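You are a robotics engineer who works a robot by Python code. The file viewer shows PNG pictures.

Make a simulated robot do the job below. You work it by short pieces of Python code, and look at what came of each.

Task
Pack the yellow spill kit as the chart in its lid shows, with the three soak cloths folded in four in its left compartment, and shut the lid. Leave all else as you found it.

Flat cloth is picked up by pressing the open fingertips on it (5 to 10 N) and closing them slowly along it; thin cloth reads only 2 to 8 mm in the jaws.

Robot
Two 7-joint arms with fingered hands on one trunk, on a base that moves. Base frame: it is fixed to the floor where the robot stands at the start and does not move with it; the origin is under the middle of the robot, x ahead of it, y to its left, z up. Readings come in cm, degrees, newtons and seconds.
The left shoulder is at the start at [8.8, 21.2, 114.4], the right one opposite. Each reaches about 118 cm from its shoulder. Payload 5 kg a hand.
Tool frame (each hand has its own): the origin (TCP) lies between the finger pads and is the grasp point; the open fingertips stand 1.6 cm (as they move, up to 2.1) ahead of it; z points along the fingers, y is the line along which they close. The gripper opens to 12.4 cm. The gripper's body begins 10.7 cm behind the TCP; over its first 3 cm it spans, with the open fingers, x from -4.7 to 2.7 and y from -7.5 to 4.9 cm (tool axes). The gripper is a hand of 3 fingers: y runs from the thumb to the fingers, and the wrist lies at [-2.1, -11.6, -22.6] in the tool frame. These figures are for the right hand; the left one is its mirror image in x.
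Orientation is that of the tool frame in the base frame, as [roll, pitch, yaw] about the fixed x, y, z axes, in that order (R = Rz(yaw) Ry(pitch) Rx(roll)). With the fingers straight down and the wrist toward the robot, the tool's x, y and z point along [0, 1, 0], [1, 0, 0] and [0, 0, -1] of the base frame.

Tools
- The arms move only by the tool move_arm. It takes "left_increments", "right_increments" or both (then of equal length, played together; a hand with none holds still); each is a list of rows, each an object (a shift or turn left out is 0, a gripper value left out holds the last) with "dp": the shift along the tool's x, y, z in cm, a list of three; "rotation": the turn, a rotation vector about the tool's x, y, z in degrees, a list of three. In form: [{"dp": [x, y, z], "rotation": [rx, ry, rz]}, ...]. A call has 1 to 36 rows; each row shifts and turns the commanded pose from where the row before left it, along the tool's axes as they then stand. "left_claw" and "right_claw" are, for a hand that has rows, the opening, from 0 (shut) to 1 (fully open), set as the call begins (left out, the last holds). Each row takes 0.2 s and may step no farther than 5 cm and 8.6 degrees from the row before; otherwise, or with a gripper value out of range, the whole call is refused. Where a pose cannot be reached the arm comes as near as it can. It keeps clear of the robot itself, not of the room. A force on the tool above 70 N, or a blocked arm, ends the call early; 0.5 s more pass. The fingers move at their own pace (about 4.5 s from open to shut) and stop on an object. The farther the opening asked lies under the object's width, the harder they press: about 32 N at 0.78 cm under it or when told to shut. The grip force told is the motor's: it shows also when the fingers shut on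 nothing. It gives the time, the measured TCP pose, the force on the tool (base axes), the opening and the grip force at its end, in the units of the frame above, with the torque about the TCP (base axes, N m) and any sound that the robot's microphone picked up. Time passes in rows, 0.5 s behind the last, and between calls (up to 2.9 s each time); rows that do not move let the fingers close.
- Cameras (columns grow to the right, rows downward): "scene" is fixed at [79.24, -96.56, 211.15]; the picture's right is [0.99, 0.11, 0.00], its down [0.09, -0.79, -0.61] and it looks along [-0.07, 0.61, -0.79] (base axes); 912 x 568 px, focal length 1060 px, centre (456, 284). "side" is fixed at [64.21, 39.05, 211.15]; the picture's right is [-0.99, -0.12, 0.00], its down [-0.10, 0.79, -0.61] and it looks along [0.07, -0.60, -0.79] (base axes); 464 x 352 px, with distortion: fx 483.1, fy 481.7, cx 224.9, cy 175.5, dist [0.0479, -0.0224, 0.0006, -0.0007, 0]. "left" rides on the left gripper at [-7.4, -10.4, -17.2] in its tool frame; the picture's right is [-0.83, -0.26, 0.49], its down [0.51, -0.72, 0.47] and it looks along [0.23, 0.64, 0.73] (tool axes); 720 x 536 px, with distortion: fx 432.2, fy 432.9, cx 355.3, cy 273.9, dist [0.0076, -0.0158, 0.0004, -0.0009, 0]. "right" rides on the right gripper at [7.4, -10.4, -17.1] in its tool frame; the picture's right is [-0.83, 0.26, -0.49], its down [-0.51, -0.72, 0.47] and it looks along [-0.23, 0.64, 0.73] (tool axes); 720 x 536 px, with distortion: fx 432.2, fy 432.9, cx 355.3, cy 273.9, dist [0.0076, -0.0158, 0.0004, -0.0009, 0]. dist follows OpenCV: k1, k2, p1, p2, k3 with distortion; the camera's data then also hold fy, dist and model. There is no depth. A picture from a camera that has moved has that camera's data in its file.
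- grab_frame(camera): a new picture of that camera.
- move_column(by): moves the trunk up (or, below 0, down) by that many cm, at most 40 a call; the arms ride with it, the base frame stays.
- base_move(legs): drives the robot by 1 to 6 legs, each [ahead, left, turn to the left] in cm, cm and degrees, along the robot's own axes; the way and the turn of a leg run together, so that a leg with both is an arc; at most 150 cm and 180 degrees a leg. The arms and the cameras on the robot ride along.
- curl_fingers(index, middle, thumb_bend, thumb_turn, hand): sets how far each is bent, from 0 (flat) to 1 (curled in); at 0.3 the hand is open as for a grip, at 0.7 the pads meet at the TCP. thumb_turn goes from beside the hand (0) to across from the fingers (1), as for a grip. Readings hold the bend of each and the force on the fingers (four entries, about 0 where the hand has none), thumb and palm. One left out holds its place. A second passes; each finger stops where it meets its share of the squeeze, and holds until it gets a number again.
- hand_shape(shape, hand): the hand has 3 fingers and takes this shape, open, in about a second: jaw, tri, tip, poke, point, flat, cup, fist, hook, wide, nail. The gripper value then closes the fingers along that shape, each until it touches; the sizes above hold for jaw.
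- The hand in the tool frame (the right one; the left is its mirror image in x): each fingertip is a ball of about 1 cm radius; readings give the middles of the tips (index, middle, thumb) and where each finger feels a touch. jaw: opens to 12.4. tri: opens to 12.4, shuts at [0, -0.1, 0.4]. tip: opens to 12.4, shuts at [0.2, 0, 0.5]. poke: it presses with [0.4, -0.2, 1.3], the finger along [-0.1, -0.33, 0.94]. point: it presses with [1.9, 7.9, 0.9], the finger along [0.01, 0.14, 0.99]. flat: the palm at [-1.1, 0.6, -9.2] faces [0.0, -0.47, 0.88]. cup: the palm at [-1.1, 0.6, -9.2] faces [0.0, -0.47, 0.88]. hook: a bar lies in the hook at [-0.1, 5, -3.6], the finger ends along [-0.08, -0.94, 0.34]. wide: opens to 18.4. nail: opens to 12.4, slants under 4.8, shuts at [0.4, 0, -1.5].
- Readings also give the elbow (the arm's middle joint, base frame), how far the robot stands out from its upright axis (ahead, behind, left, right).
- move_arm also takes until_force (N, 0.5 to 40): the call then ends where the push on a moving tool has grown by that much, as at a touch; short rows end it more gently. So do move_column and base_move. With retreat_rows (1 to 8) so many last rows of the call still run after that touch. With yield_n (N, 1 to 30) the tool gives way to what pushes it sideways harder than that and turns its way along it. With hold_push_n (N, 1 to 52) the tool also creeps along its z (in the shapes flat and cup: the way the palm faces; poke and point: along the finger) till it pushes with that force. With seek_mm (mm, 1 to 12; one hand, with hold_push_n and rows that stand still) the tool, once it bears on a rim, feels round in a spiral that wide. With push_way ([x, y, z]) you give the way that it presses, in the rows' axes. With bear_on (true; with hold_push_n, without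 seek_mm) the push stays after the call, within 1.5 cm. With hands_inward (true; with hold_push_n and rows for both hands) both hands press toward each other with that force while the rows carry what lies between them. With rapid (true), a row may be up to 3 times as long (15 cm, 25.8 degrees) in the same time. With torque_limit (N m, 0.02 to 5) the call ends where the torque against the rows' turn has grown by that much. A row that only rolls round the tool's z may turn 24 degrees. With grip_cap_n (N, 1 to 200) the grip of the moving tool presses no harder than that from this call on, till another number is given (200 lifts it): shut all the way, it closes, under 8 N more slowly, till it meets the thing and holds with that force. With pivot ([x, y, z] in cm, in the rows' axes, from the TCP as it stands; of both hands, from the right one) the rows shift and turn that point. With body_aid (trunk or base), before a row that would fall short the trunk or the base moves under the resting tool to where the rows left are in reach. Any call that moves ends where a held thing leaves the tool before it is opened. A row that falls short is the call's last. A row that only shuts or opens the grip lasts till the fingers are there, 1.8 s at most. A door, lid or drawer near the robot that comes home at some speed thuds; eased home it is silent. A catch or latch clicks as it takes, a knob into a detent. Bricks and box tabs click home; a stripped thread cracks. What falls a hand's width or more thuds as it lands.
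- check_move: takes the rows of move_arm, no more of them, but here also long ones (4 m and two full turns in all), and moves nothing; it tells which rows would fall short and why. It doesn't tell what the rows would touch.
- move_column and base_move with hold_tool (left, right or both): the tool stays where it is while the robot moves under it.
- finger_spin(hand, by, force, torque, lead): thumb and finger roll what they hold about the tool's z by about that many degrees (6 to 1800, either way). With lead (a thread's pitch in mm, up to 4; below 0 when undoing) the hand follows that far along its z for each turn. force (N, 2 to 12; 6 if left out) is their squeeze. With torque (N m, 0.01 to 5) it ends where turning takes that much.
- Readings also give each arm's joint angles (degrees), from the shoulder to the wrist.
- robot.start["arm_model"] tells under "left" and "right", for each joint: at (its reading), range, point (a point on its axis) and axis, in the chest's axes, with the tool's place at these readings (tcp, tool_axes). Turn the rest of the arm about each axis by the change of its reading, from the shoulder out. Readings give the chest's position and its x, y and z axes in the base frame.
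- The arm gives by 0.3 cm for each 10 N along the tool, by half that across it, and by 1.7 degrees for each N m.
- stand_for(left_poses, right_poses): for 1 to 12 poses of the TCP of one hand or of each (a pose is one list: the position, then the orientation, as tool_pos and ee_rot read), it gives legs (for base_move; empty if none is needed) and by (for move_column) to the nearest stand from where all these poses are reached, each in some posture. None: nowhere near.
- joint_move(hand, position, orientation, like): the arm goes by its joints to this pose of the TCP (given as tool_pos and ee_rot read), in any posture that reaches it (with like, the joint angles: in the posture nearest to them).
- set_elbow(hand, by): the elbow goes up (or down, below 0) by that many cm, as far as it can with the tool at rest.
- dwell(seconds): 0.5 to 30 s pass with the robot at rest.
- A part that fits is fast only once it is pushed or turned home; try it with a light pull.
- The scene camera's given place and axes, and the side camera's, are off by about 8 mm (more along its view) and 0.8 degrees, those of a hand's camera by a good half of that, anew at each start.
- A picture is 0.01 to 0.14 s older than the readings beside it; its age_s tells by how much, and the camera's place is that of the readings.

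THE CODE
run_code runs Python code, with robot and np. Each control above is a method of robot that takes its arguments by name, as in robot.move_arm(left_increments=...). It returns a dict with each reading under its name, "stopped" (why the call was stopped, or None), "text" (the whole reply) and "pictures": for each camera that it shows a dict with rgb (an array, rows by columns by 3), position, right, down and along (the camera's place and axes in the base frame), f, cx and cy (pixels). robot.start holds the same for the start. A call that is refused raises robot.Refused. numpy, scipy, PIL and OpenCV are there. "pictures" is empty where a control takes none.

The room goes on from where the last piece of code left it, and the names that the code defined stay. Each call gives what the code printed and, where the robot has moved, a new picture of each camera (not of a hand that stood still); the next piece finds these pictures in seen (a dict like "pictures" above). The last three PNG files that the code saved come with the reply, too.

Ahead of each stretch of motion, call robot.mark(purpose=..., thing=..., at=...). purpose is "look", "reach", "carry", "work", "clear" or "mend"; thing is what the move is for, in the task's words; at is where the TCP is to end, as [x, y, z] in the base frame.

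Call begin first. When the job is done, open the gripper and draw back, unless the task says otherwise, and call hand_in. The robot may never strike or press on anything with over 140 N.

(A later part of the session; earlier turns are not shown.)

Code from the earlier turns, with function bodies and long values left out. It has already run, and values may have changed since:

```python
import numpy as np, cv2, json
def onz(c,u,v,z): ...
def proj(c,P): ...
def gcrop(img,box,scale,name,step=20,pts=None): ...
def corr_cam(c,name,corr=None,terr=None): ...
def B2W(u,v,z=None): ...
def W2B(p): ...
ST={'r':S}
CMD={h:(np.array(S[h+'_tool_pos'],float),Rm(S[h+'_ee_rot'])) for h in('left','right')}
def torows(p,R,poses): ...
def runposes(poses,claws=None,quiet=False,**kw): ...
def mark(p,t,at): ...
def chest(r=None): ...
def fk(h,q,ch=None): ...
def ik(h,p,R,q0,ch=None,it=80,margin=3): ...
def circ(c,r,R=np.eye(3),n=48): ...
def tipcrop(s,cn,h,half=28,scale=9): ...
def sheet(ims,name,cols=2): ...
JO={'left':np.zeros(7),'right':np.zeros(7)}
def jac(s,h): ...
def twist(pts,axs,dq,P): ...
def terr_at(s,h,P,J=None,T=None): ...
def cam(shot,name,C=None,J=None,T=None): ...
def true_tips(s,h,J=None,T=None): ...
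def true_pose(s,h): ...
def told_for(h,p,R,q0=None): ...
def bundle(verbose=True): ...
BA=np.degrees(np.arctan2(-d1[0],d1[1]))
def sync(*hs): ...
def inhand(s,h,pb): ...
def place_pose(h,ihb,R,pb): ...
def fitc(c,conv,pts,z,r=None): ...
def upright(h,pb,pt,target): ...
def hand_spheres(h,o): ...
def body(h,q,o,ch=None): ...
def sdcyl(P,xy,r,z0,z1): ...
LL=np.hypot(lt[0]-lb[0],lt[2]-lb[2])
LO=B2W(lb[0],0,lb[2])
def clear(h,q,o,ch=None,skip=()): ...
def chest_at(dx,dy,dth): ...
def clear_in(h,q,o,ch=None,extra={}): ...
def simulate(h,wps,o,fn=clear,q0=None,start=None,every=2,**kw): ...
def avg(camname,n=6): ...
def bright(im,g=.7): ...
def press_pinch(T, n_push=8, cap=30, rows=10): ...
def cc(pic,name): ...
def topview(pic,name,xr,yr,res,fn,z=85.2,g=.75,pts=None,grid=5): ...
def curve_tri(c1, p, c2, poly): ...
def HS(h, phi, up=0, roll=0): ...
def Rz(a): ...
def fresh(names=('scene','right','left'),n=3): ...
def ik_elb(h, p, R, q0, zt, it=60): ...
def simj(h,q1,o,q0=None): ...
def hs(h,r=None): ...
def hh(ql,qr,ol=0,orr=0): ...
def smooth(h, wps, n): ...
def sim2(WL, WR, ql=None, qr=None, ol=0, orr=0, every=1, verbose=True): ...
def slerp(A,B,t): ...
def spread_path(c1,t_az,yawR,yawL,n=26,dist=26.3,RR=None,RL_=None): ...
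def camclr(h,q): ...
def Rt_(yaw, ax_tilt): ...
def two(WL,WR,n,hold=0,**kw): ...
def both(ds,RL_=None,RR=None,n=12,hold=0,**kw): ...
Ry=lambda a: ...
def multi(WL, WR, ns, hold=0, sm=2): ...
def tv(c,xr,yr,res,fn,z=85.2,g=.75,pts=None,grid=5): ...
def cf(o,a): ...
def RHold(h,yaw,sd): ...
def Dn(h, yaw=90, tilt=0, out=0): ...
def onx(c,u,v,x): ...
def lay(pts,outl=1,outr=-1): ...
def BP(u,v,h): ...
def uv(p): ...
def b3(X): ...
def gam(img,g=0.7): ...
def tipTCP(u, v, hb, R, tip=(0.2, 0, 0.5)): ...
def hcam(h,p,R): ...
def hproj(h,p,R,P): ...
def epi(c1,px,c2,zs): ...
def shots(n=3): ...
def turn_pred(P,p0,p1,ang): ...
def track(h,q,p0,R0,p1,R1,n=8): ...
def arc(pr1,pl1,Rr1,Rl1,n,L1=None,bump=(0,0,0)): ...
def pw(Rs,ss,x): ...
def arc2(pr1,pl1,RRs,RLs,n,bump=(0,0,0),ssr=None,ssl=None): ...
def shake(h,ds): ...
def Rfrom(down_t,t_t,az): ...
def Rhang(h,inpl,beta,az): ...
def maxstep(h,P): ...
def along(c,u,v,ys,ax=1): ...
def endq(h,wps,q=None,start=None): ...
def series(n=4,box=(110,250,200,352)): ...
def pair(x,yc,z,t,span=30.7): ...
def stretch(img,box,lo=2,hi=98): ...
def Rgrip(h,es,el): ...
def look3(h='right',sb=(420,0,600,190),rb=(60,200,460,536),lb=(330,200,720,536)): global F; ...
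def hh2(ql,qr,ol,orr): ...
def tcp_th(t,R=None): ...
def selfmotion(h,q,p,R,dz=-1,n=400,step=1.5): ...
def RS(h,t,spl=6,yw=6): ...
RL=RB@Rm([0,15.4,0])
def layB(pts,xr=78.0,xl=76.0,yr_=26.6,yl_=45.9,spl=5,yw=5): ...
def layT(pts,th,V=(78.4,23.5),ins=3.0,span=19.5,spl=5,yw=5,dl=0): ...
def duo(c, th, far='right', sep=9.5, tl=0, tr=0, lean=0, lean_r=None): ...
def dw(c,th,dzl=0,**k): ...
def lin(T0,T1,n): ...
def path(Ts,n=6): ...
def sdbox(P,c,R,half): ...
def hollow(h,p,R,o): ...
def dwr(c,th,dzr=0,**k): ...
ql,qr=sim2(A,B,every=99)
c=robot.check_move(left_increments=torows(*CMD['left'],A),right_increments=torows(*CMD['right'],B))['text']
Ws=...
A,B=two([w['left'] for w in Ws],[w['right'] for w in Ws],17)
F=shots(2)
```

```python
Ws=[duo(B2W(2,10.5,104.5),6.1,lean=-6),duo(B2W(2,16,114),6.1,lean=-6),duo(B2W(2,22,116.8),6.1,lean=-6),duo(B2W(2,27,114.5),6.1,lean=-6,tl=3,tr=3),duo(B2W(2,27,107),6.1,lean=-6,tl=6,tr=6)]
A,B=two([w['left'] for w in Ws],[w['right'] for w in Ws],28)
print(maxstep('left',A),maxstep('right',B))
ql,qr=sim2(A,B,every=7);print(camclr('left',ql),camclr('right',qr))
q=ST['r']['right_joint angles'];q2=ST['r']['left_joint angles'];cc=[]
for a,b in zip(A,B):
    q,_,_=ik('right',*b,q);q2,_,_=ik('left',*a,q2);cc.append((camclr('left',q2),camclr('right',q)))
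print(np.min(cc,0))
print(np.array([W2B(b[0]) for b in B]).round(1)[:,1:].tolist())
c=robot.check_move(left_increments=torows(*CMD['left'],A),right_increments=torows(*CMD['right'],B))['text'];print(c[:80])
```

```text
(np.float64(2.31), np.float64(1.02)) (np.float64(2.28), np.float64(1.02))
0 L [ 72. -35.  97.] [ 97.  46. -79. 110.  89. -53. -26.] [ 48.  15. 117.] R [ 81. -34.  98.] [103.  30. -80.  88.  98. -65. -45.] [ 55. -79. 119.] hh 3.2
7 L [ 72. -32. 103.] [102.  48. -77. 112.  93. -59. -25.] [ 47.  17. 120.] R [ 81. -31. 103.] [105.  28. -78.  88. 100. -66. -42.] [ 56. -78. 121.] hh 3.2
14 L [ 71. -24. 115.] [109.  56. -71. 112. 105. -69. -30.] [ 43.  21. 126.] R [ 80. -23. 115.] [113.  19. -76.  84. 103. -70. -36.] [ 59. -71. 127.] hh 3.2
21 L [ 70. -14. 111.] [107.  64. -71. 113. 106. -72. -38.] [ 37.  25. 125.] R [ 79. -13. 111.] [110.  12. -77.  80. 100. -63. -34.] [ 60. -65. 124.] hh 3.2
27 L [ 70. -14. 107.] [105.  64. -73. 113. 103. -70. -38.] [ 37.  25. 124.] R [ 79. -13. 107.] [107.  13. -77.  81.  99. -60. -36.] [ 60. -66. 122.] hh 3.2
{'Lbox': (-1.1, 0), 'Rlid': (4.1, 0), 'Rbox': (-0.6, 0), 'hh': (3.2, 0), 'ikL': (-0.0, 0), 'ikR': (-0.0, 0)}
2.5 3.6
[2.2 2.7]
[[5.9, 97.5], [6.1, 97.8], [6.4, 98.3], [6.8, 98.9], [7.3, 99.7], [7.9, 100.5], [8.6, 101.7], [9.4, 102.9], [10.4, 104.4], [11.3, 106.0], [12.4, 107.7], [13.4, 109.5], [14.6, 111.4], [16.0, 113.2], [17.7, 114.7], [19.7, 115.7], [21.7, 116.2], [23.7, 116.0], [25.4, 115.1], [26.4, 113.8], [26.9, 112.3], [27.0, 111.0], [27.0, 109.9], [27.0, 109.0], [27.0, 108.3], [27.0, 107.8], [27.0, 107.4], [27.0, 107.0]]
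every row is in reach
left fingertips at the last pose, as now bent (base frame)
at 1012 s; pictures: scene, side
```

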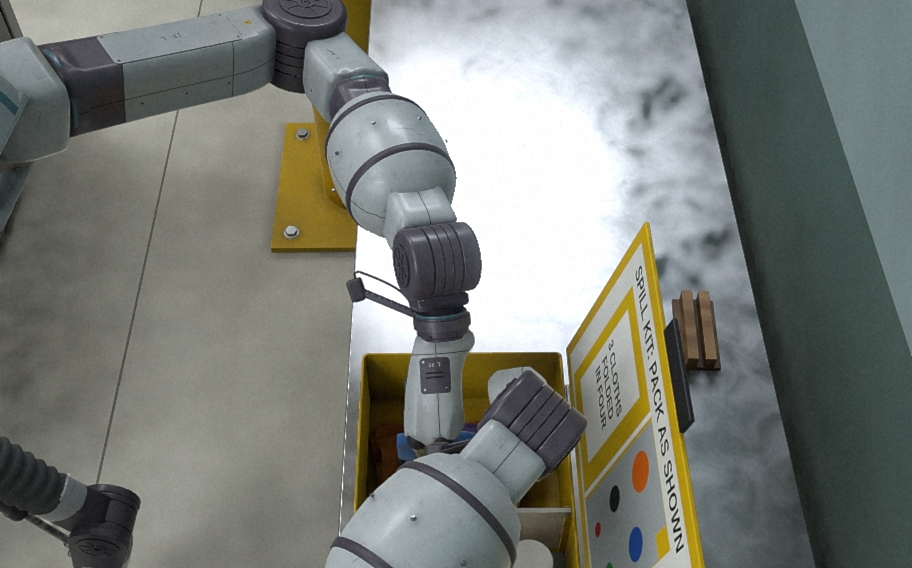

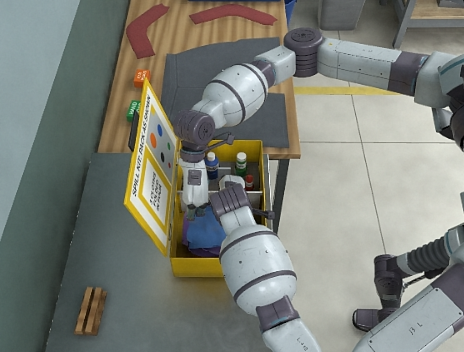

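```python
Ws=[duo(B2W(2,10.5,104.5),6.1,lean=-6),duo(B2W(2,16,114.5),6.1,lean=-6),duo(B2W(2,22,117.5),6.1,lean=-6),duo(B2W(2,28,116),6.1,lean=-6,tl=3,tr=3),duo(B2W(2,27.5,107.5),6.1,lean=-6,tl=6,tr=6)]
A,B=two([w['left'] for w in Ws],[w['right'] for w in Ws],28)
mark('mend','purple and blue soak cloths',B[-1][0])
r=runposes({'left':A,'right':B})
F=shots(2)
gcrop(gam(F['left']['rgb'],.8),(200,150,720,536),2.0,'l.png')
gcrop(gam(F['right']['rgb'],.6),(0,150,420,536),2.2,'r.png')
gcrop(gam(F['side']['rgb'],.8),(150,180,300,320),6,'sd.png')
```

```text
left pos [ 69.78 -14.11 107.45] rot [-174.    -6.     5.9] F [ 1.2  0.4 -1.2] T [-0.17  0.22 -0.12] open 0.0 grip 29.8 elb [ 37.  25. 124.] q [104.  64. -72. 113. 103. -71. -38.]
right pos [ 79.14 -13.11 107.48] rot [ 174.3    5.8 -173.9] F [-0.6  0.3 -0.1] T [ 0.   -0.04 -0.06] open 0.0 grip 29.8 elb [ 60. -65. 122.] q [107.  12. -77.  80. 100. -60. -36.]
  | left joints allow a turn about the tool's z of: [80.0, -160.0] | right joints allow a turn about the tool's z of: [90.0, -130.0]
Traceback (most recent call last):
  File "code457", line 5, in <module>
    F=shots(2)
  File "code197", line 6, in shots
    F=fresh(['scene','left','right','side'],n);return F
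  File "code115", line 3, in fresh
    return {nm:cc(avg(nm,n),nm) for nm in names}
               ~~^^^^^^^^^^^^^^
TypeError: 'list' object is not callable
at 1019 s; pictures: scene, right, left, side
```

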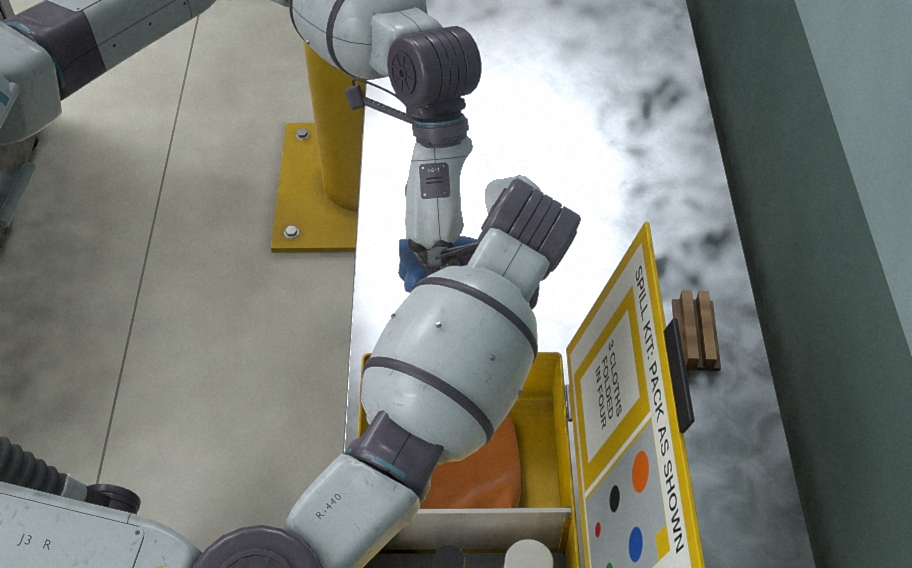

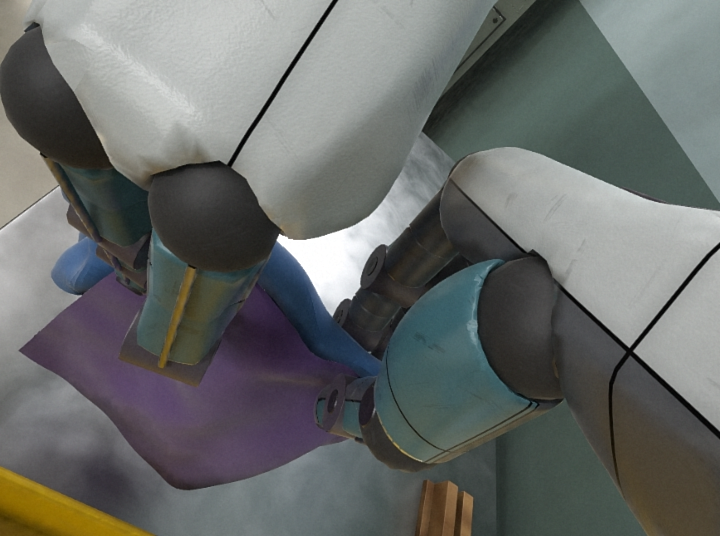

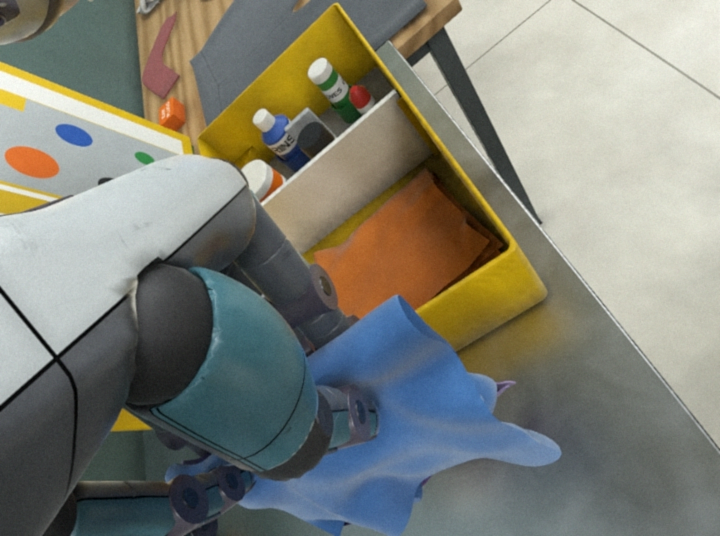

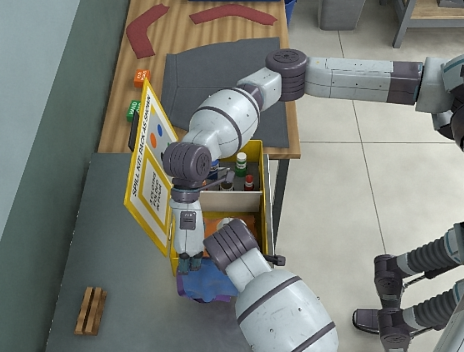

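```python
import linecache,re
found=[]
for k,v in list(linecache.cache.items()):
    if str(k).startswith('code') and len(v)>=3:
        src=''.join(v[2])
        if re.search(r'^def cc\(',src,re.M) or re.search(r'^cc\s*=\s*lambda',src,re.M) or re.search(r'^def sdbox\(',src,re.M): found.append((int(k[4:]),src))
for k,src in sorted(found):
    for m in re.finditer(r'^def (cc|sdbox)\(.*\n(?:[ \t]+.*\n)*',src,re.M): print(k,m.group(0))
```

```text
59 def sdbox(P,c,R,hf):
    d=np.abs((P-c)@R)-np.array(hf);return np.linalg.norm(np.maximum(d,0),axis=1)+np.minimum(d.max(1),0)

98 def cc(pic,name):
    if name in('left','right'):
        r_=ST['r'];_,_,pts,axs=fk(name,r_[name+'_joint angles'],chest(r_))
        return corr_cam(pic,name,terr=twist(pts,axs,JO[name],pic['position']))
    return corr_cam(pic,name)

444 def sdbox(Q,lo,hi):
    lo=np.array(lo,float);hi=np.array(hi,float);d=np.maximum(lo-Q,Q-hi)
    return np.linalg.norm(np.maximum(d,0),axis=1)+np.minimum(d.max(1),0)

448 def sdbox(P,c,R,half):
    d=np.abs((P-np.array(c))@R)-np.array(half)
    return np.linalg.norm(np.maximum(d,0),axis=1)+np.minimum(d.max(1),0)
at 1019 s; pictures: none, as the robot has not moved
```

```python
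def cc(pic,name):
    if name in('left','right'):
        r_=ST['r'];_,_,pts,axs=fk(name,r_[name+'_joint angles'],chest(r_))
        return corr_cam(pic,name,terr=twist(pts,axs,JO[name],pic['position']))
    return corr_cam(pic,name)
Ws=[duo(B2W(2,21,101.8),6.1,lean=-6,tl=9,tr=9),duo(B2W(2,14.8,97),6.1,lean=-6,tl=7,tr=7),duo(B2W(2,10.5,92.6),6.1,lean=-6,tl=2,tr=2),duo(B2W(2,6.5,90.6),6.1,lean=-6,tl=-3,tr=-3)]
A,B=two([w['left'] for w in Ws],[w['right'] for w in Ws],22)
print(maxstep('left',A),maxstep('right',B))
ql,qr=sim2(A,B,every=99);print(camclr('left',ql),camclr('right',qr))
for a,b in zip(A,B): print(W2B(b[0]).round(1),hollow('left',*a,0),hollow('right',*b,0))
c=robot.check_move(left_increments=torows(*CMD['left'],A),right_increments=torows(*CMD['right'],B))['text'];print(c[:80])
```

```text
(np.float64(2.03), np.float64(1.42)) (np.float64(2.03), np.float64(1.42))
0 L [ 70. -14. 107.] [104.  64. -73. 113. 103. -71. -38.] [ 37.  25. 124.] R [ 79. -13. 107.] [107.  13. -77.  81.  99. -60. -36.] [ 60. -66. 122.] hh 3.2
21 L [ 72. -35.  91.] [ 92.  45. -79. 108.  85. -51. -28.] [ 47.  15. 114.] R [ 81. -34.  91.] [ 98.  29. -82.  86.  96. -60. -48.] [ 54. -79. 115.] hh 3.2
{'Lbox': (-6.7, 18), 'Ltable': (4.1, 21), 'Rlid': (4.1, 11), 'Rhandle': (7.9, 8), 'Rbox': (-6.8, 19), 'Rtable': (4.0, 21), 'hh': (3.2, 0), 'ikL': (-0.0, 0), 'ikR': (-0.0, 0)}
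4.9 3.0
[  6.7  27.2 107.3] {'div': 26.3, 'left': 10.5, 'front': 13.6, 'back': 17.0} {'div': 27.1, 'left': 10.6, 'front': 21.4, 'back': 12.0}
[  6.7  26.9 107. ] {'div': 25.9, 'left': 10.1, 'front': 13.3, 'back': 16.8} {'div': 26.6, 'left': 10.3, 'front': 21.2, 'back': 11.7}
[  6.7  26.5 106.6] {'div': 25.2, 'left': 9.5, 'front': 12.9, 'back': 16.4} {'div': 26.0, 'left': 9.7, 'front': 20.9, 'back': 11.2}
[  6.7  25.9 106.1] {'div': 24.4, 'left': 8.8, 'front': 12.3, 'back': 16.0} {'div': 25.2, 'left': 9.0, 'front': 20.5, 'back': 10.5}
[  6.7  25.1 105.4] {'div': 23.4, 'left': 7.8, 'front': 11.7, 'back': 15.4} {'div': 24.1, 'left': 8.1, 'front': 20.0, 'back': 9.8}
[  6.7  24.1 104.6] {'div': 22.1, 'left': 6.7, 'front': 10.9, 'back': 14.8} {'div': 22.8, 'left': 6.9, 'front': 19.5, 'back': 8.8}
[  6.7  23.  103.6] {'div': 20.6, 'left': 5.5, 'front': 10.2, 'back': 14.3} {'div': 21.3, 'left': 5.7, 'front': 18.9, 'back': 7.6}
[  6.7  21.7 102.5] {'div': 18.9, 'left': 4.3, 'front': 9.5, 'back': 13.8} {'div': 19.6, 'left': 4.6, 'front': 18.4, 'back': 6.4}
[  6.7  20.3 101.3] {'div': 17.1, 'left': 3.2, 'front': 8.9, 'back': 13.4} {'div': 17.7, 'left': 3.3, 'front': 18.0, 'back': 5.2}
[  6.7  18.7 100.1] {'div': 15.2, 'left': 2.5, 'front': 8.5, 'back': 13.0} {'div': 15.8, 'left': 2.2, 'front': 17.8, 'back': 4.4}
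[ 6.7 17.1 98.8] {'div': 13.2, 'left': 2.2, 'front': 8.2, 'back': 12.8} {'div': 13.8, 'left': 2.1, 'front': 17.6, 'back': 3.7}
[ 6.7 15.6 97.5] {'div': 11.4, 'left': 3.1, 'front': 7.9, 'back': 12.7} {'div': 11.9, 'left': 2.5, 'front': 16.7, 'back': 3.3}
[ 6.7 14.1 96.2] {'div': 9.6, 'left': 3.8, 'front': 7.8, 'back': 12.7} {'div': 10.2, 'left': 3.1, 'front': 15.8, 'back': 3.2}
[ 6.7 12.7 94.9] {'div': 8.1, 'left': 4.4, 'front': 7.6, 'back': 12.7} {'div': 8.5, 'left': 3.4, 'front': 15.0, 'back': 3.2}
[ 6.7 11.5 93.7] {'div': 6.8, 'left': 4.6, 'front': 7.2, 'back': 12.7} {'div': 7.2, 'left': 3.9, 'front': 14.3, 'back': 3.2}
[ 6.7 10.4 92.8] {'div': 5.7, 'left': 5.2, 'front': 6.9, 'back': 12.7} {'div': 5.9, 'left': 4.8, 'front': 13.7, 'back': 3.2}
[ 6.7  9.3 92.1] {'div': 4.7, 'left': 6.0, 'front': 6.6, 'back': 12.7} {'div': 4.9, 'left': 5.8, 'front': 13.3, 'back': 3.2}
[ 6.7  8.4 91.6] {'div': 3.9, 'left': 6.7, 'front': 6.4, 'back': 12.7} {'div': 4.0, 'left': 6.6, 'front': 13.1, 'back': 3.2}
[ 6.7  7.7 91.2] {'div': 3.2, 'left': 7.1, 'front': 6.3, 'back': 12.7} {'div': 3.4, 'left': 7.3, 'front': 12.9, 'back': 3.2}
[ 6.7  7.2 90.9] {'div': 2.7, 'left': 7.5, 'front': 6.2, 'back': 12.7} {'div': 2.9, 'left': 7.8, 'front': 12.8, 'back': 3.2}
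[ 6.7  6.8 90.8] {'div': 2.4, 'left': 7.7, 'front': 6.2, 'back': 12.7} {'div': 2.6, 'left': 8.1, 'front': 12.7, 'back': 3.2}
[ 6.7  6.5 90.6] {'div': 2.1, 'left': 7.9, 'front': 6.1, 'back': 12.7} {'div': 2.3, 'left': 8.4, 'front': 12.7, 'back': 3.2}
every row is in reach
left fingertips at the last pose, as now bent (base frame)
at 1022 s; pictures: scene, side
```

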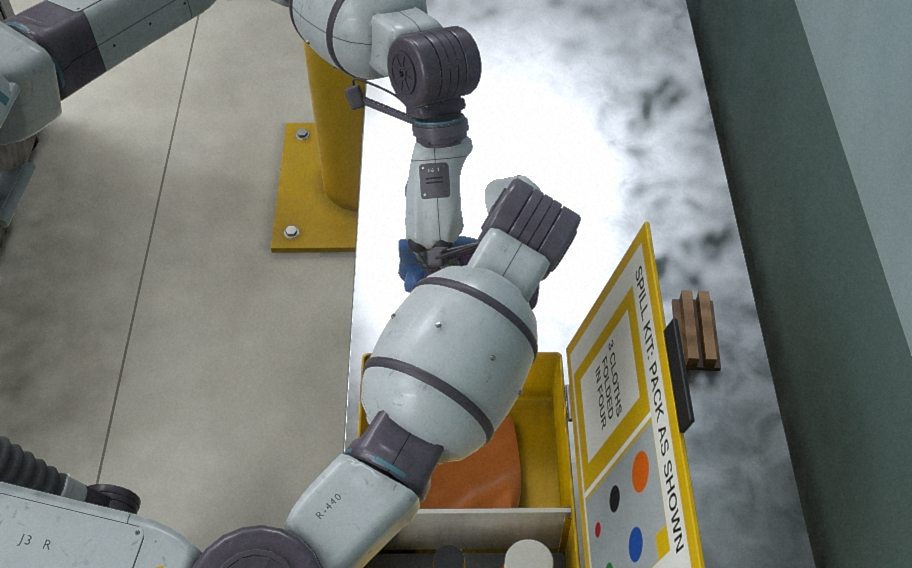

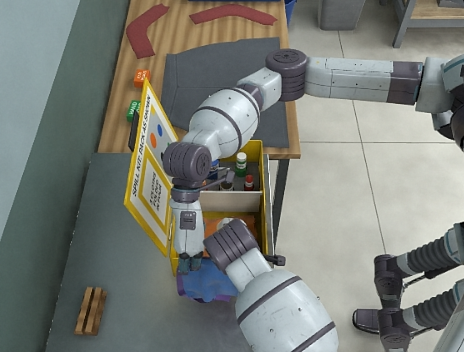

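```python
Ws=[duo(B2W(2,21,102.3),6.1,lean=-6,tl=9,tr=9),duo(B2W(2,14.5,97.2),6.1,lean=-6,tl=7,tr=7),duo(B2W(2,10.5,92.6),6.1,lean=-6,tl=2,tr=2),duo(B2W(2,6.5,90.6),6.1,lean=-6,tl=-3,tr=-3)]
A,B=two([w['left'] for w in Ws],[w['right'] for w in Ws],24)
mark('carry','purple and blue soak cloths',B[-1][0])
r=runposes({'left':A,'right':B})
F=shots(2)
gcrop(gam(F['left']['rgb'],.7),(200,150,720,536),2.0,'l.png')
gcrop(gam(F['right']['rgb'],.6),(0,100,460,536),2.1,'r.png')
gcrop(gam(F['side']['rgb'],.7),(150,160,300,290),6,'sd.png')
```

```text
left pos [ 72.   -34.88  90.62] rot [177.2  -5.9   6. ] F [ 1.4  0.7 -0.8] T [-0.15  0.18 -0.14] open 0.0 grip 30.2 elb [ 47.  15. 114.] q [ 93.  45. -80. 108.  86. -51. -28.]
right pos [ 81.4  -33.93  90.65] rot [-177.     5.9 -173.7] F [-0.9  0.5 -0.1] T [ 0.02 -0.04 -0.05] open 0.0 grip 30.3 elb [ 54. -79. 115.] q [ 98.  29. -82.  86.  96. -61. -48.]
  | left joints allow a turn about the tool's z of: [80.0, -120.0] | right joints allow a turn about the tool's z of: [80.0, -140.0]
at 1028 s; pictures: scene, right, left, side, l.png, r.png, sd.png
```

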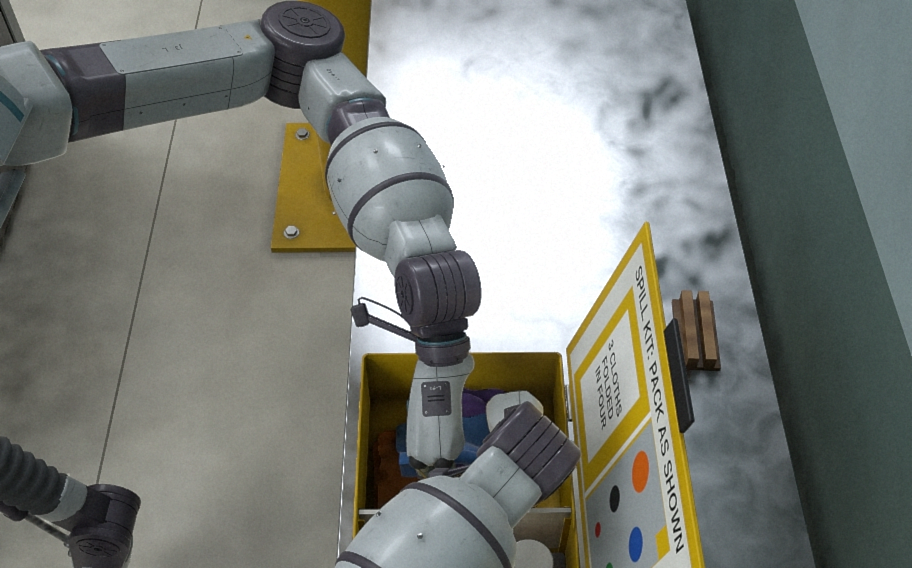

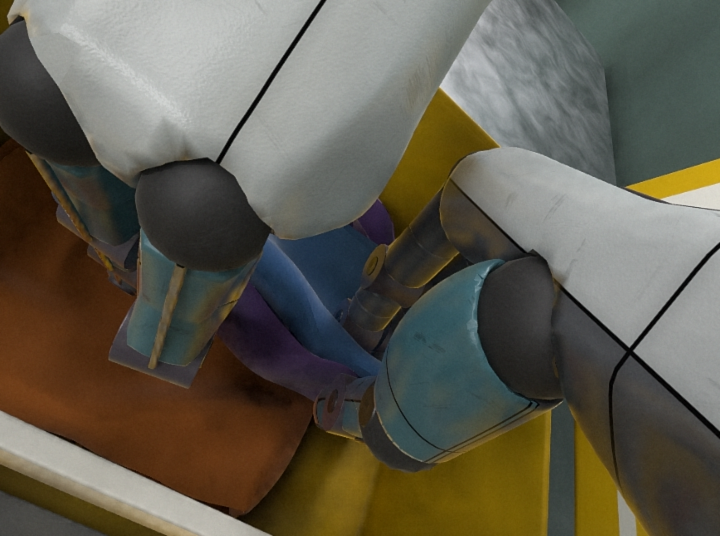

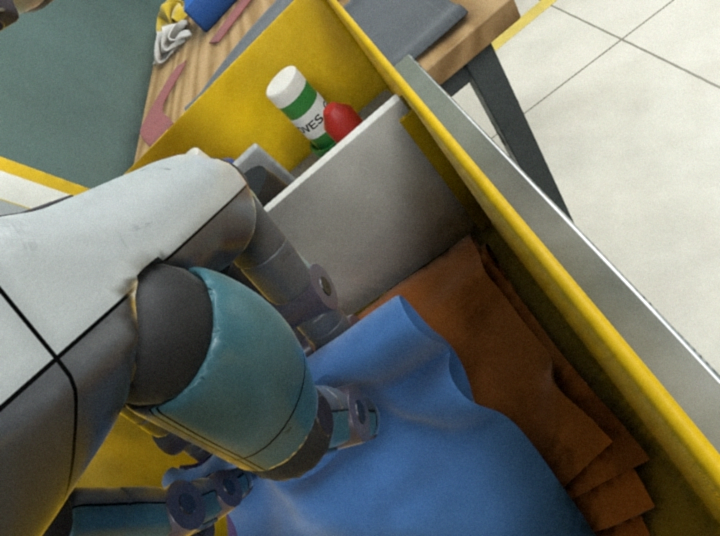

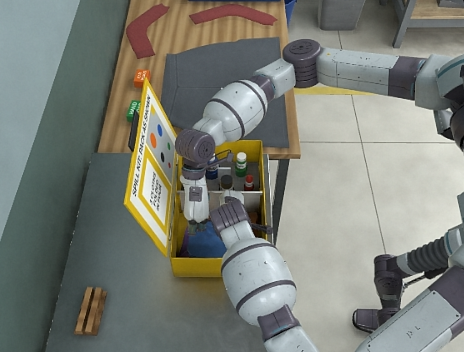

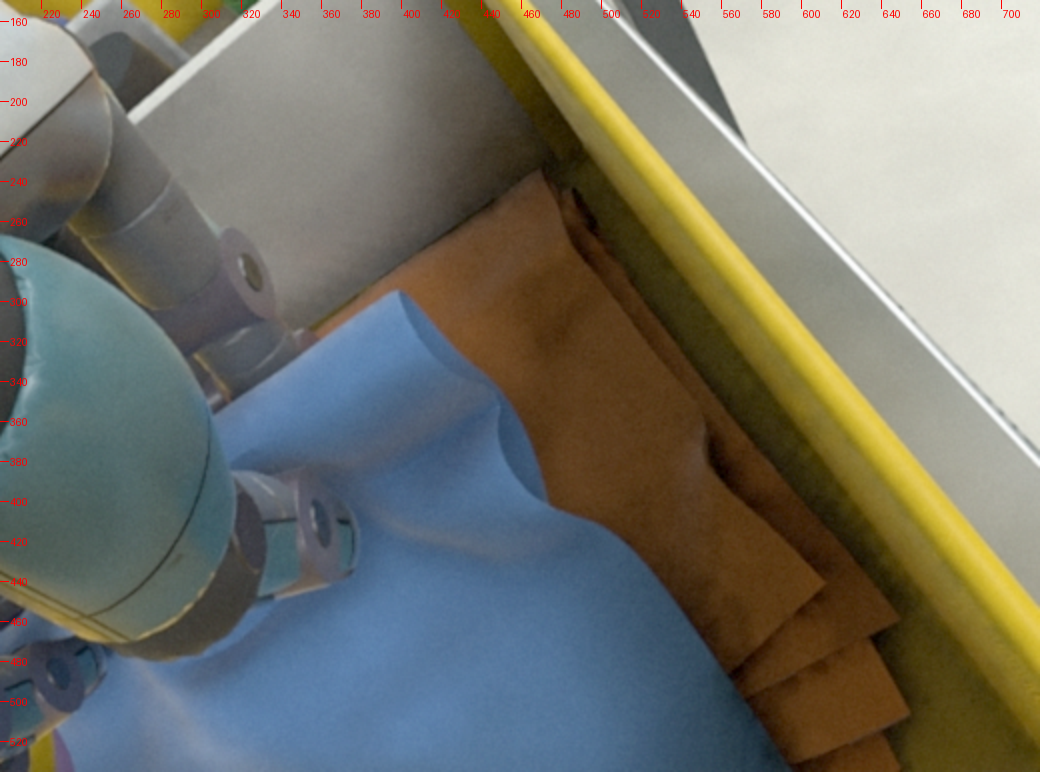

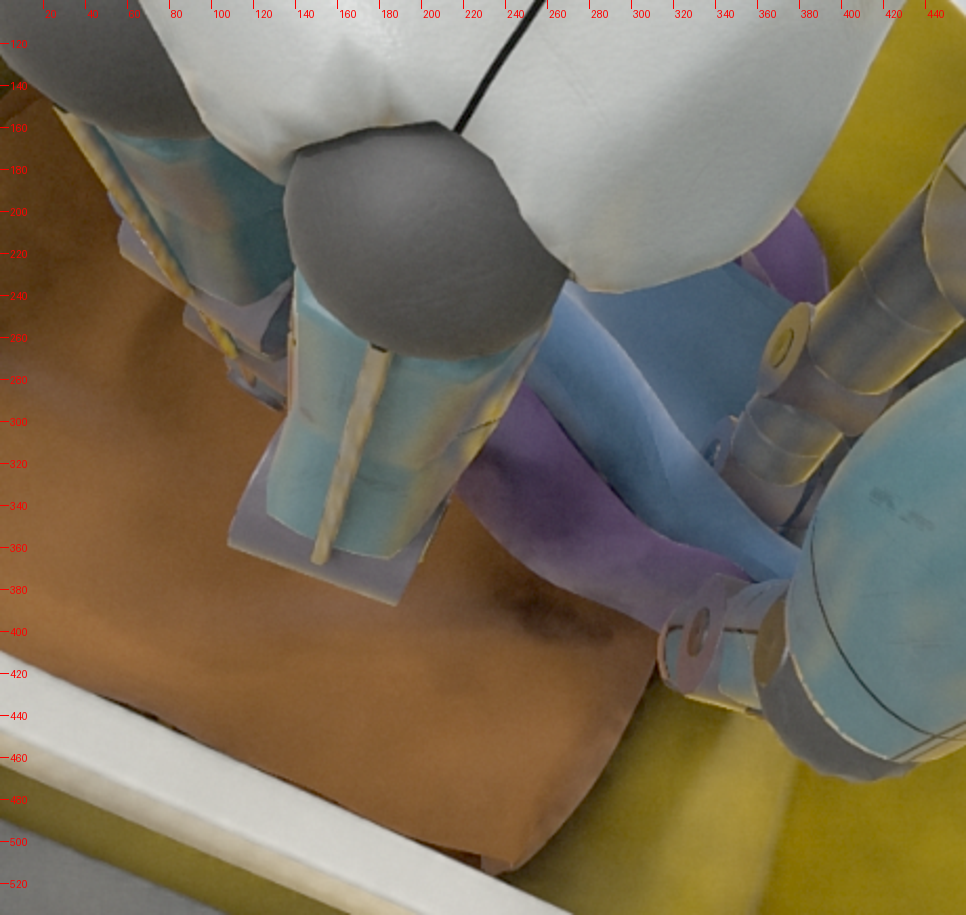

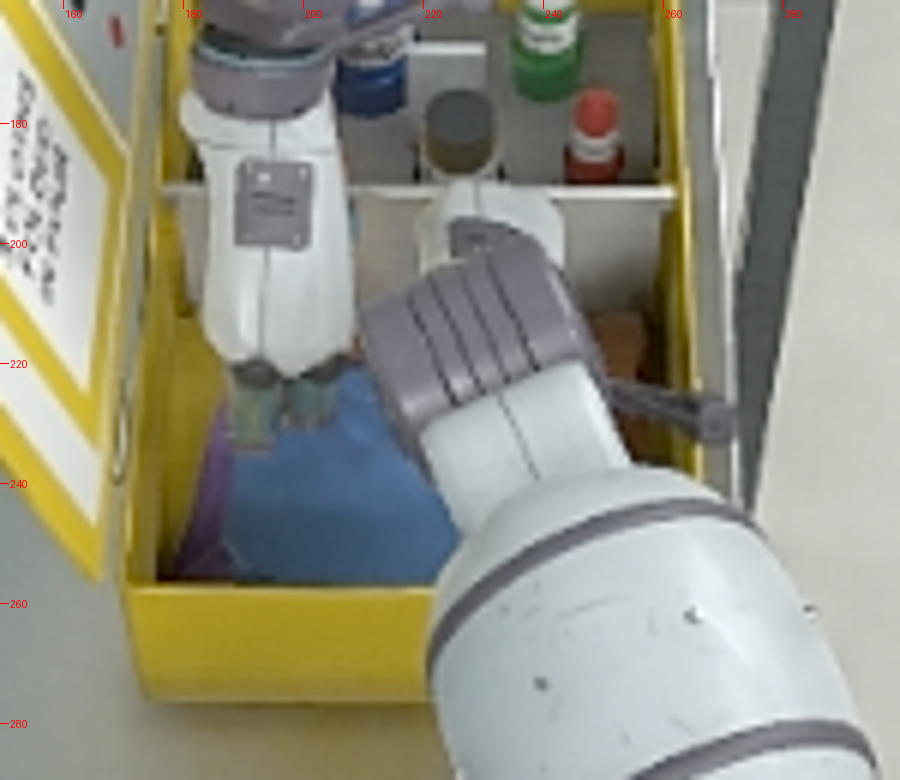

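```python
gcrop(gam(F['scene']['rgb'],.6),(355,340,580,500),4.4,'s.png')
for px in[(470,391),(485,390),(500,393),(475,415),(398,430),(540,400)]:
    print(px,[np.round(W2B(onz(F['scene'],*px,z)),1) for z in(86.5,88)])
print(hproj if False else '',[np.round(proj(F['scene'],B2W(u,20.6,z)),0) for u in(0,5) for z in(85.6,87,89,96.5)])
```

```text
(470, 391) [array([ 1.3, 21.2, 86.5]), array([ 1.2, 20.2, 88. ])]
(485, 390) [array([ 3.3, 21.3, 86.5]), array([ 3.3, 20.4, 88. ])]
(500, 393) [array([ 5.4, 20.8, 86.5]), array([ 5.3, 19.9, 88. ])]
(475, 415) [array([ 1.9, 17.4, 86.5]), array([ 1.8, 16.5, 88. ])]
(398, 430) [array([-8.5, 15.2, 86.5]), array([-8.4, 14.3, 88. ])]
(540, 400) [array([10.8, 19.6, 86.5]), array([10.7, 18.7, 88. ])]
 [array([[461., 398.]]), array([[461., 393.]]), array([[461., 385.]]), array([[461., 354.]]), array([[497., 398.]]), array([[497., 392.]]), array([[498., 385.]]), array([[500., 354.]])]
at 1028 s; pictures: s.png
```

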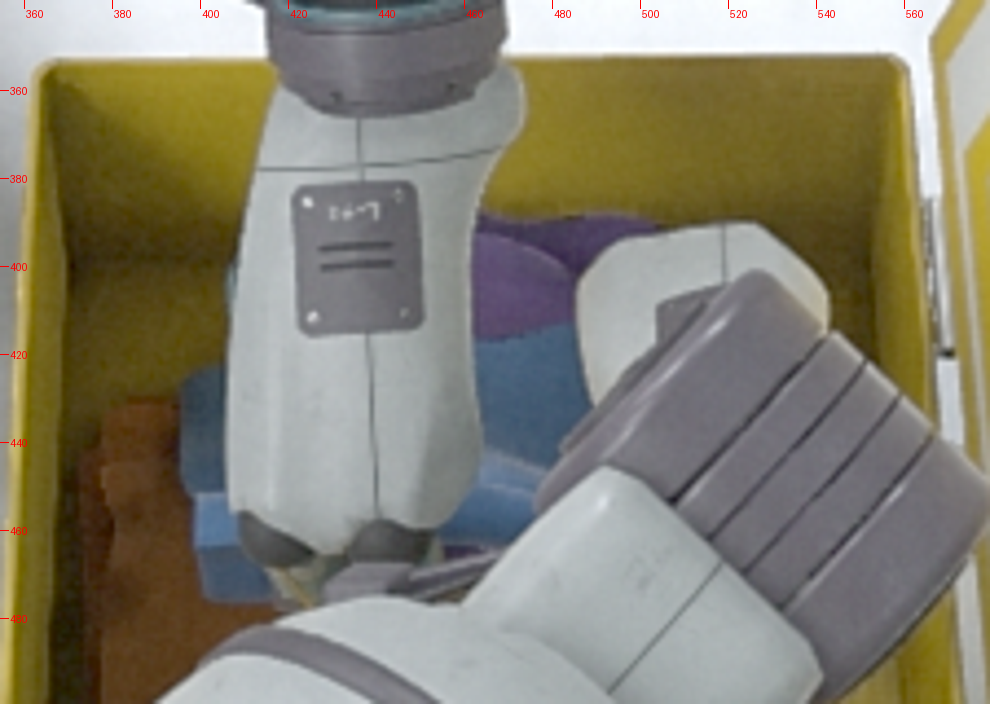

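```python
Ws=[duo(B2W(2,5.4,89.8),6.1,lean=-6,tl=-6,tr=-6)]
A,B=two([w['left'] for w in Ws],[w['right'] for w in Ws],3)
print(hollow('left',*A[-1],0)['div'],hollow('right',*B[-1],0)['div'])
T1=duo(B2W(2,5.1,89.6),6.1,lean=-6,tl=-9,tr=-9)
print(hollow('left',*T1['left'],3)['div'],hollow('right',*T1['right'],3)['div'])
for z in(91,93,95,97):
    T2=duo(B2W(2,5.1,z),6.1,lean=-6,tl=-9,tr=-9);print(z,hollow('left',*T2['left'],3)['div'],hollow('right',*T2['right'],3)['div'])
```

```text
1.2 1.5
0.8 0.8
91 0.8 0.9
93 1.1 1.6
95 1.7 2.1
97 2.5 2.6
at 1028 s; pictures: none, as the robot has not moved
```

```python
mark('carry','purple and blue soak cloths',B[-1][0])
r=runposes({'left':A,'right':B},quiet=True)
A,B=two([T1['left']],[T1['right']],6)
T2=duo(B2W(2,5.1,94),6.1,lean=-6,tl=-9,tr=-9);T3=duo(B2W(2,6.5,101),6.1,lean=-6,tl=-3,tr=-3)
sv=dict(CMD);CMD['left']=A[-1];CMD['right']=B[-1]
A2,B2=two([T2['left'],T3['left']],[T2['right'],T3['right']],12)
CMD.update(sv)
mark('clear','purple and blue soak cloths',T3['right'][0])
r=runposes({'left':A+A2,'right':B+B2},{'left':3/12.4,'right':3/12.4})
F=shots(2)
gcrop(gam(F['left']['rgb'],.7),(200,150,720,536),2.0,'l.png')
gcrop(gam(F['right']['rgb'],.6),(0,100,460,536),2.1,'r.png')
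gcrop(gam(F['side']['rgb'],.7),(150,160,300,290),6,'sd.png')
```

```text
left pos [ 71.98 -34.92 101.05] rot [176.8  -6.1   6.1] F [ 1.2  0.8 -0.2] T [-0.15  0.21 -0.14] open 3.02 grip 0.1 elb [ 48.  16. 119.] q [100.  46. -77. 111.  92. -57. -25.]
right pos [ 81.45 -33.95 101.07] rot [-176.9    6.1 -173.7] F [-0.2 -0.4 -0.2] T [ 0.07 -0.03 -0.03] open 3.22 grip 0.0 elb [ 55. -79. 121.] q [105.  30. -80.  88. 100. -66. -44.]
  | left joints allow a turn about the tool's z of: [80.0, -140.0] | right joints allow a turn about the tool's z of: [80.0, -140.0]
at 1034 s; pictures: scene, right, left, side, l.png, r.png, sd.png
```

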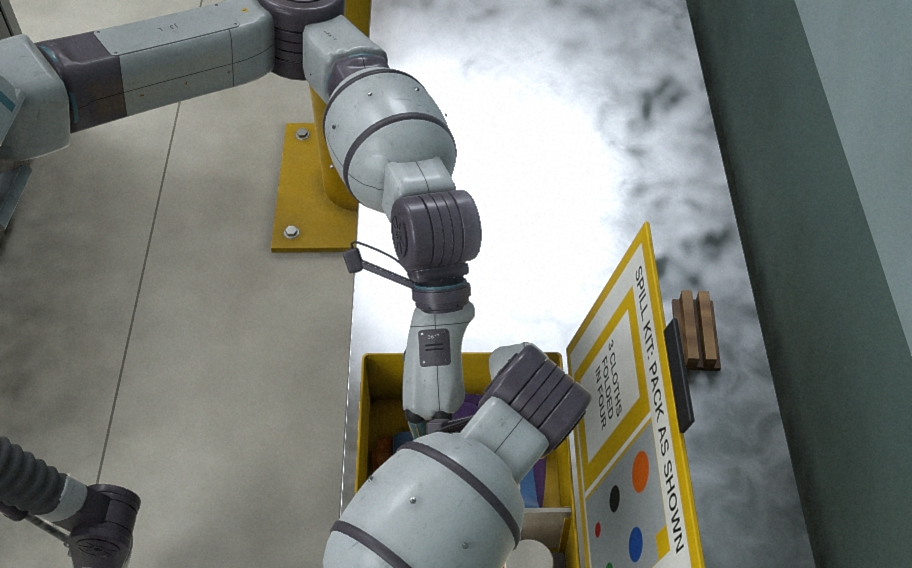

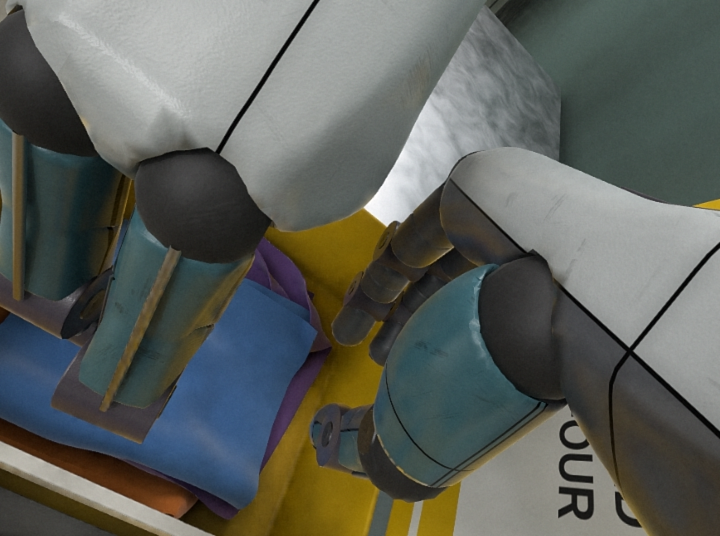

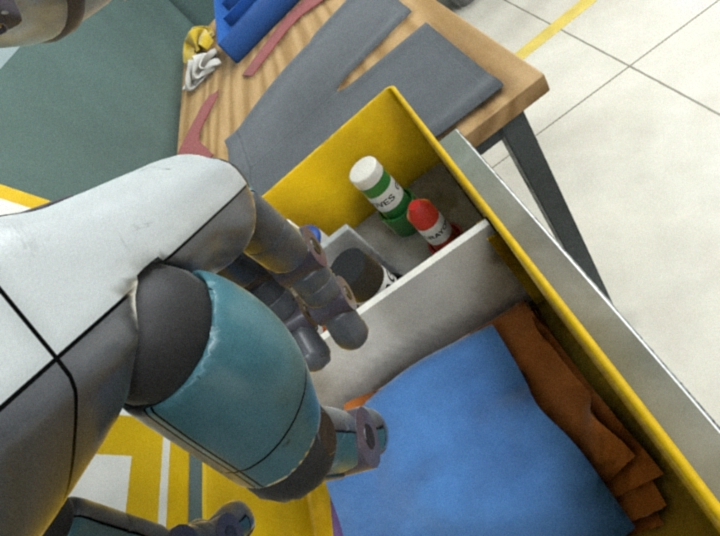

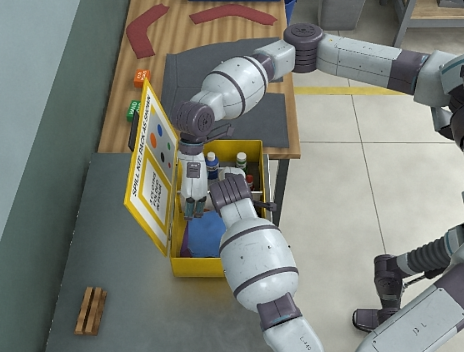

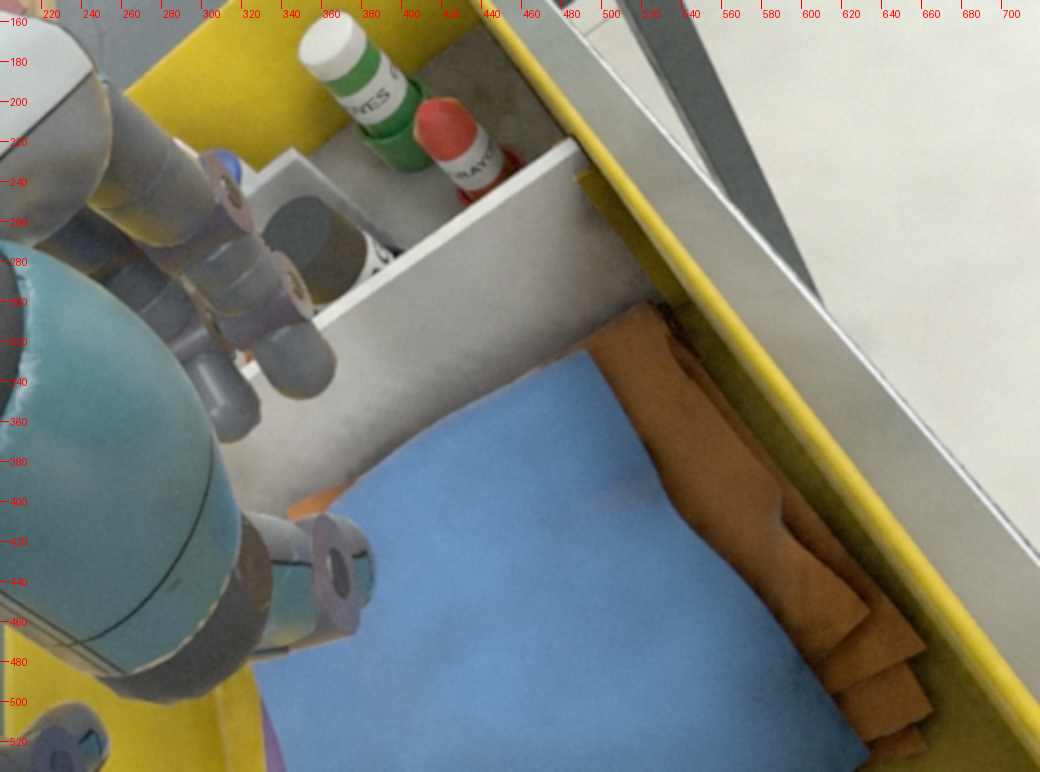

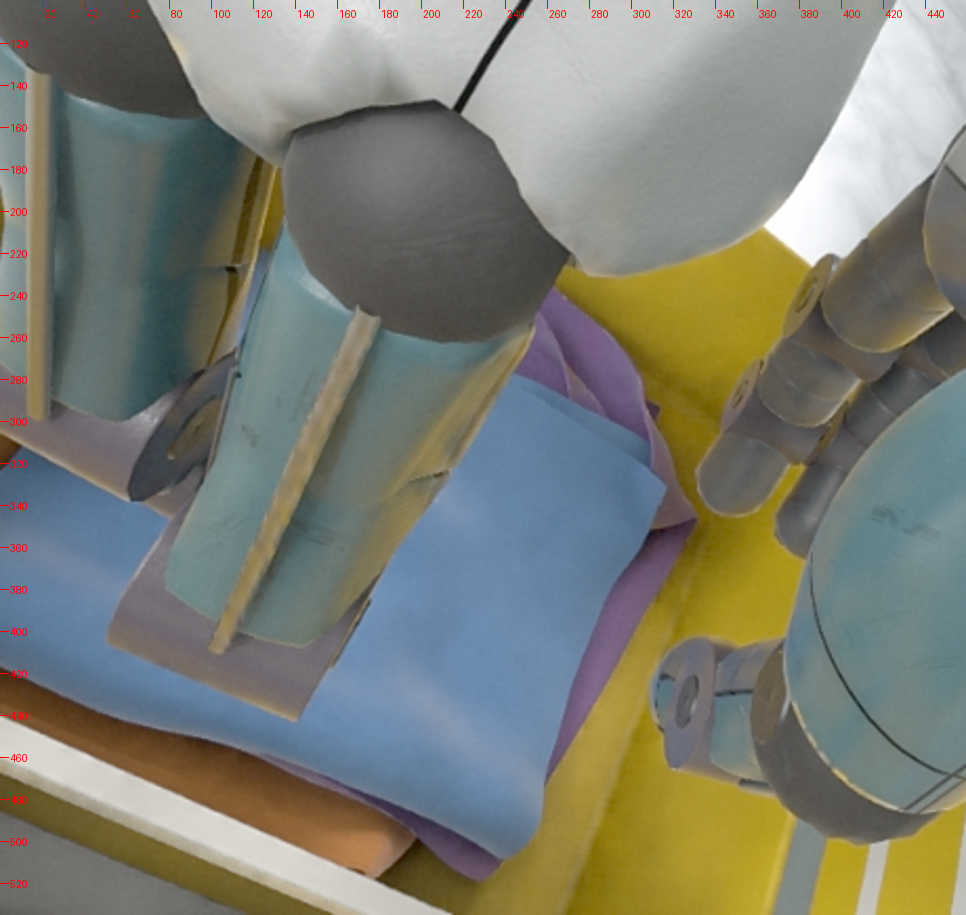

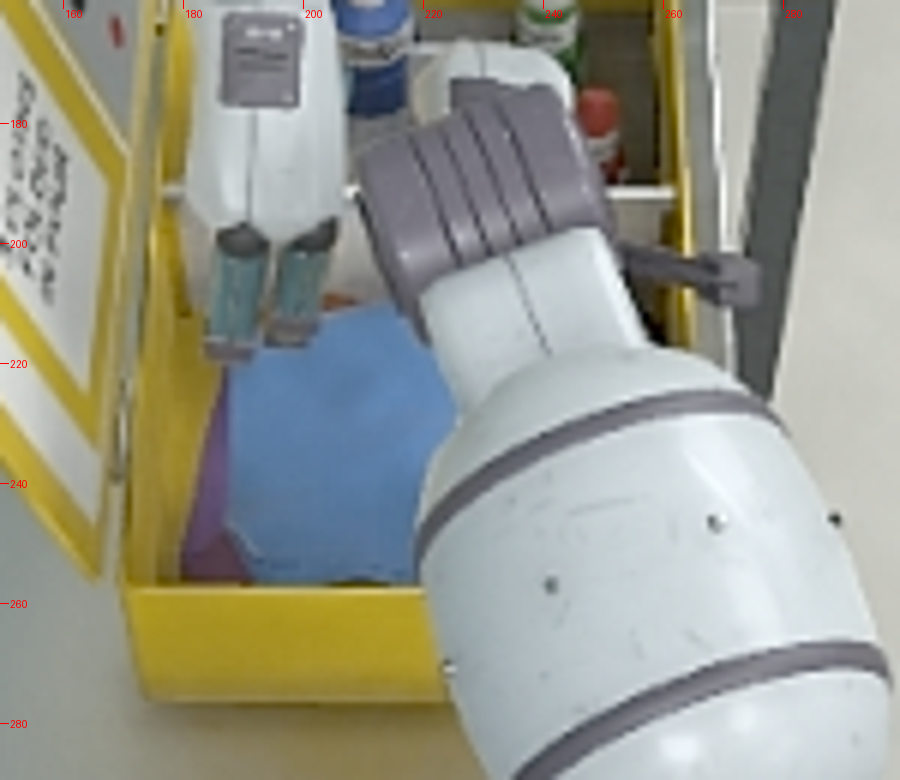

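```python
F=shots(4)
def L2W(a,v,s,ang=105.4):
    # a: out of the lid's inner face toward its outer side; s: along the lid from the hinge; ang: opening angle
    t=np.radians(ang);u=np.array([np.cos(np.radians(BA)),np.sin(np.radians(BA)),0]);vv=np.array([-u[1],u[0],0]);z=np.array([0,0,1.])
    es=-np.cos(t)*u+np.sin(t)*z;ea=np.sin(t)*u+np.cos(t)*z
    return LO+a*ea+v*vv+s*es
print(RL.round(3),LO,LL,W2B(LO))
pts=[L2W(0,v,s) for v in(-21,21) for s in(0,LL)]+[L2W(0,v,s) for v in(-6,6) for s in(LL,LL+3)]
gcrop(gam(F['scene']['rgb'],.7),(620,290,740,460),5.5,'s.png',pts=[np.ravel(proj(F['scene'],p)) for p in pts])
gcrop(gam(F['side']['rgb'],.7),(110,70,190,220),6,'sd.png',pts=[np.ravel(proj(F['side'],p)) for p in pts])
gcrop(gam(F['scene']['rgb'],.7),(540,330,620,568),4,'h.png')
```

```text
[[ 0.96 -0.11  0.26]
 [ 0.1   0.99  0.03]
 [-0.27  0.    0.96]] [ 88.79 -39.6   97.16] 25.8150795439138 [13.51  0.   97.16]
at 1034 s; pictures: s.png, sd.png, h.png
```

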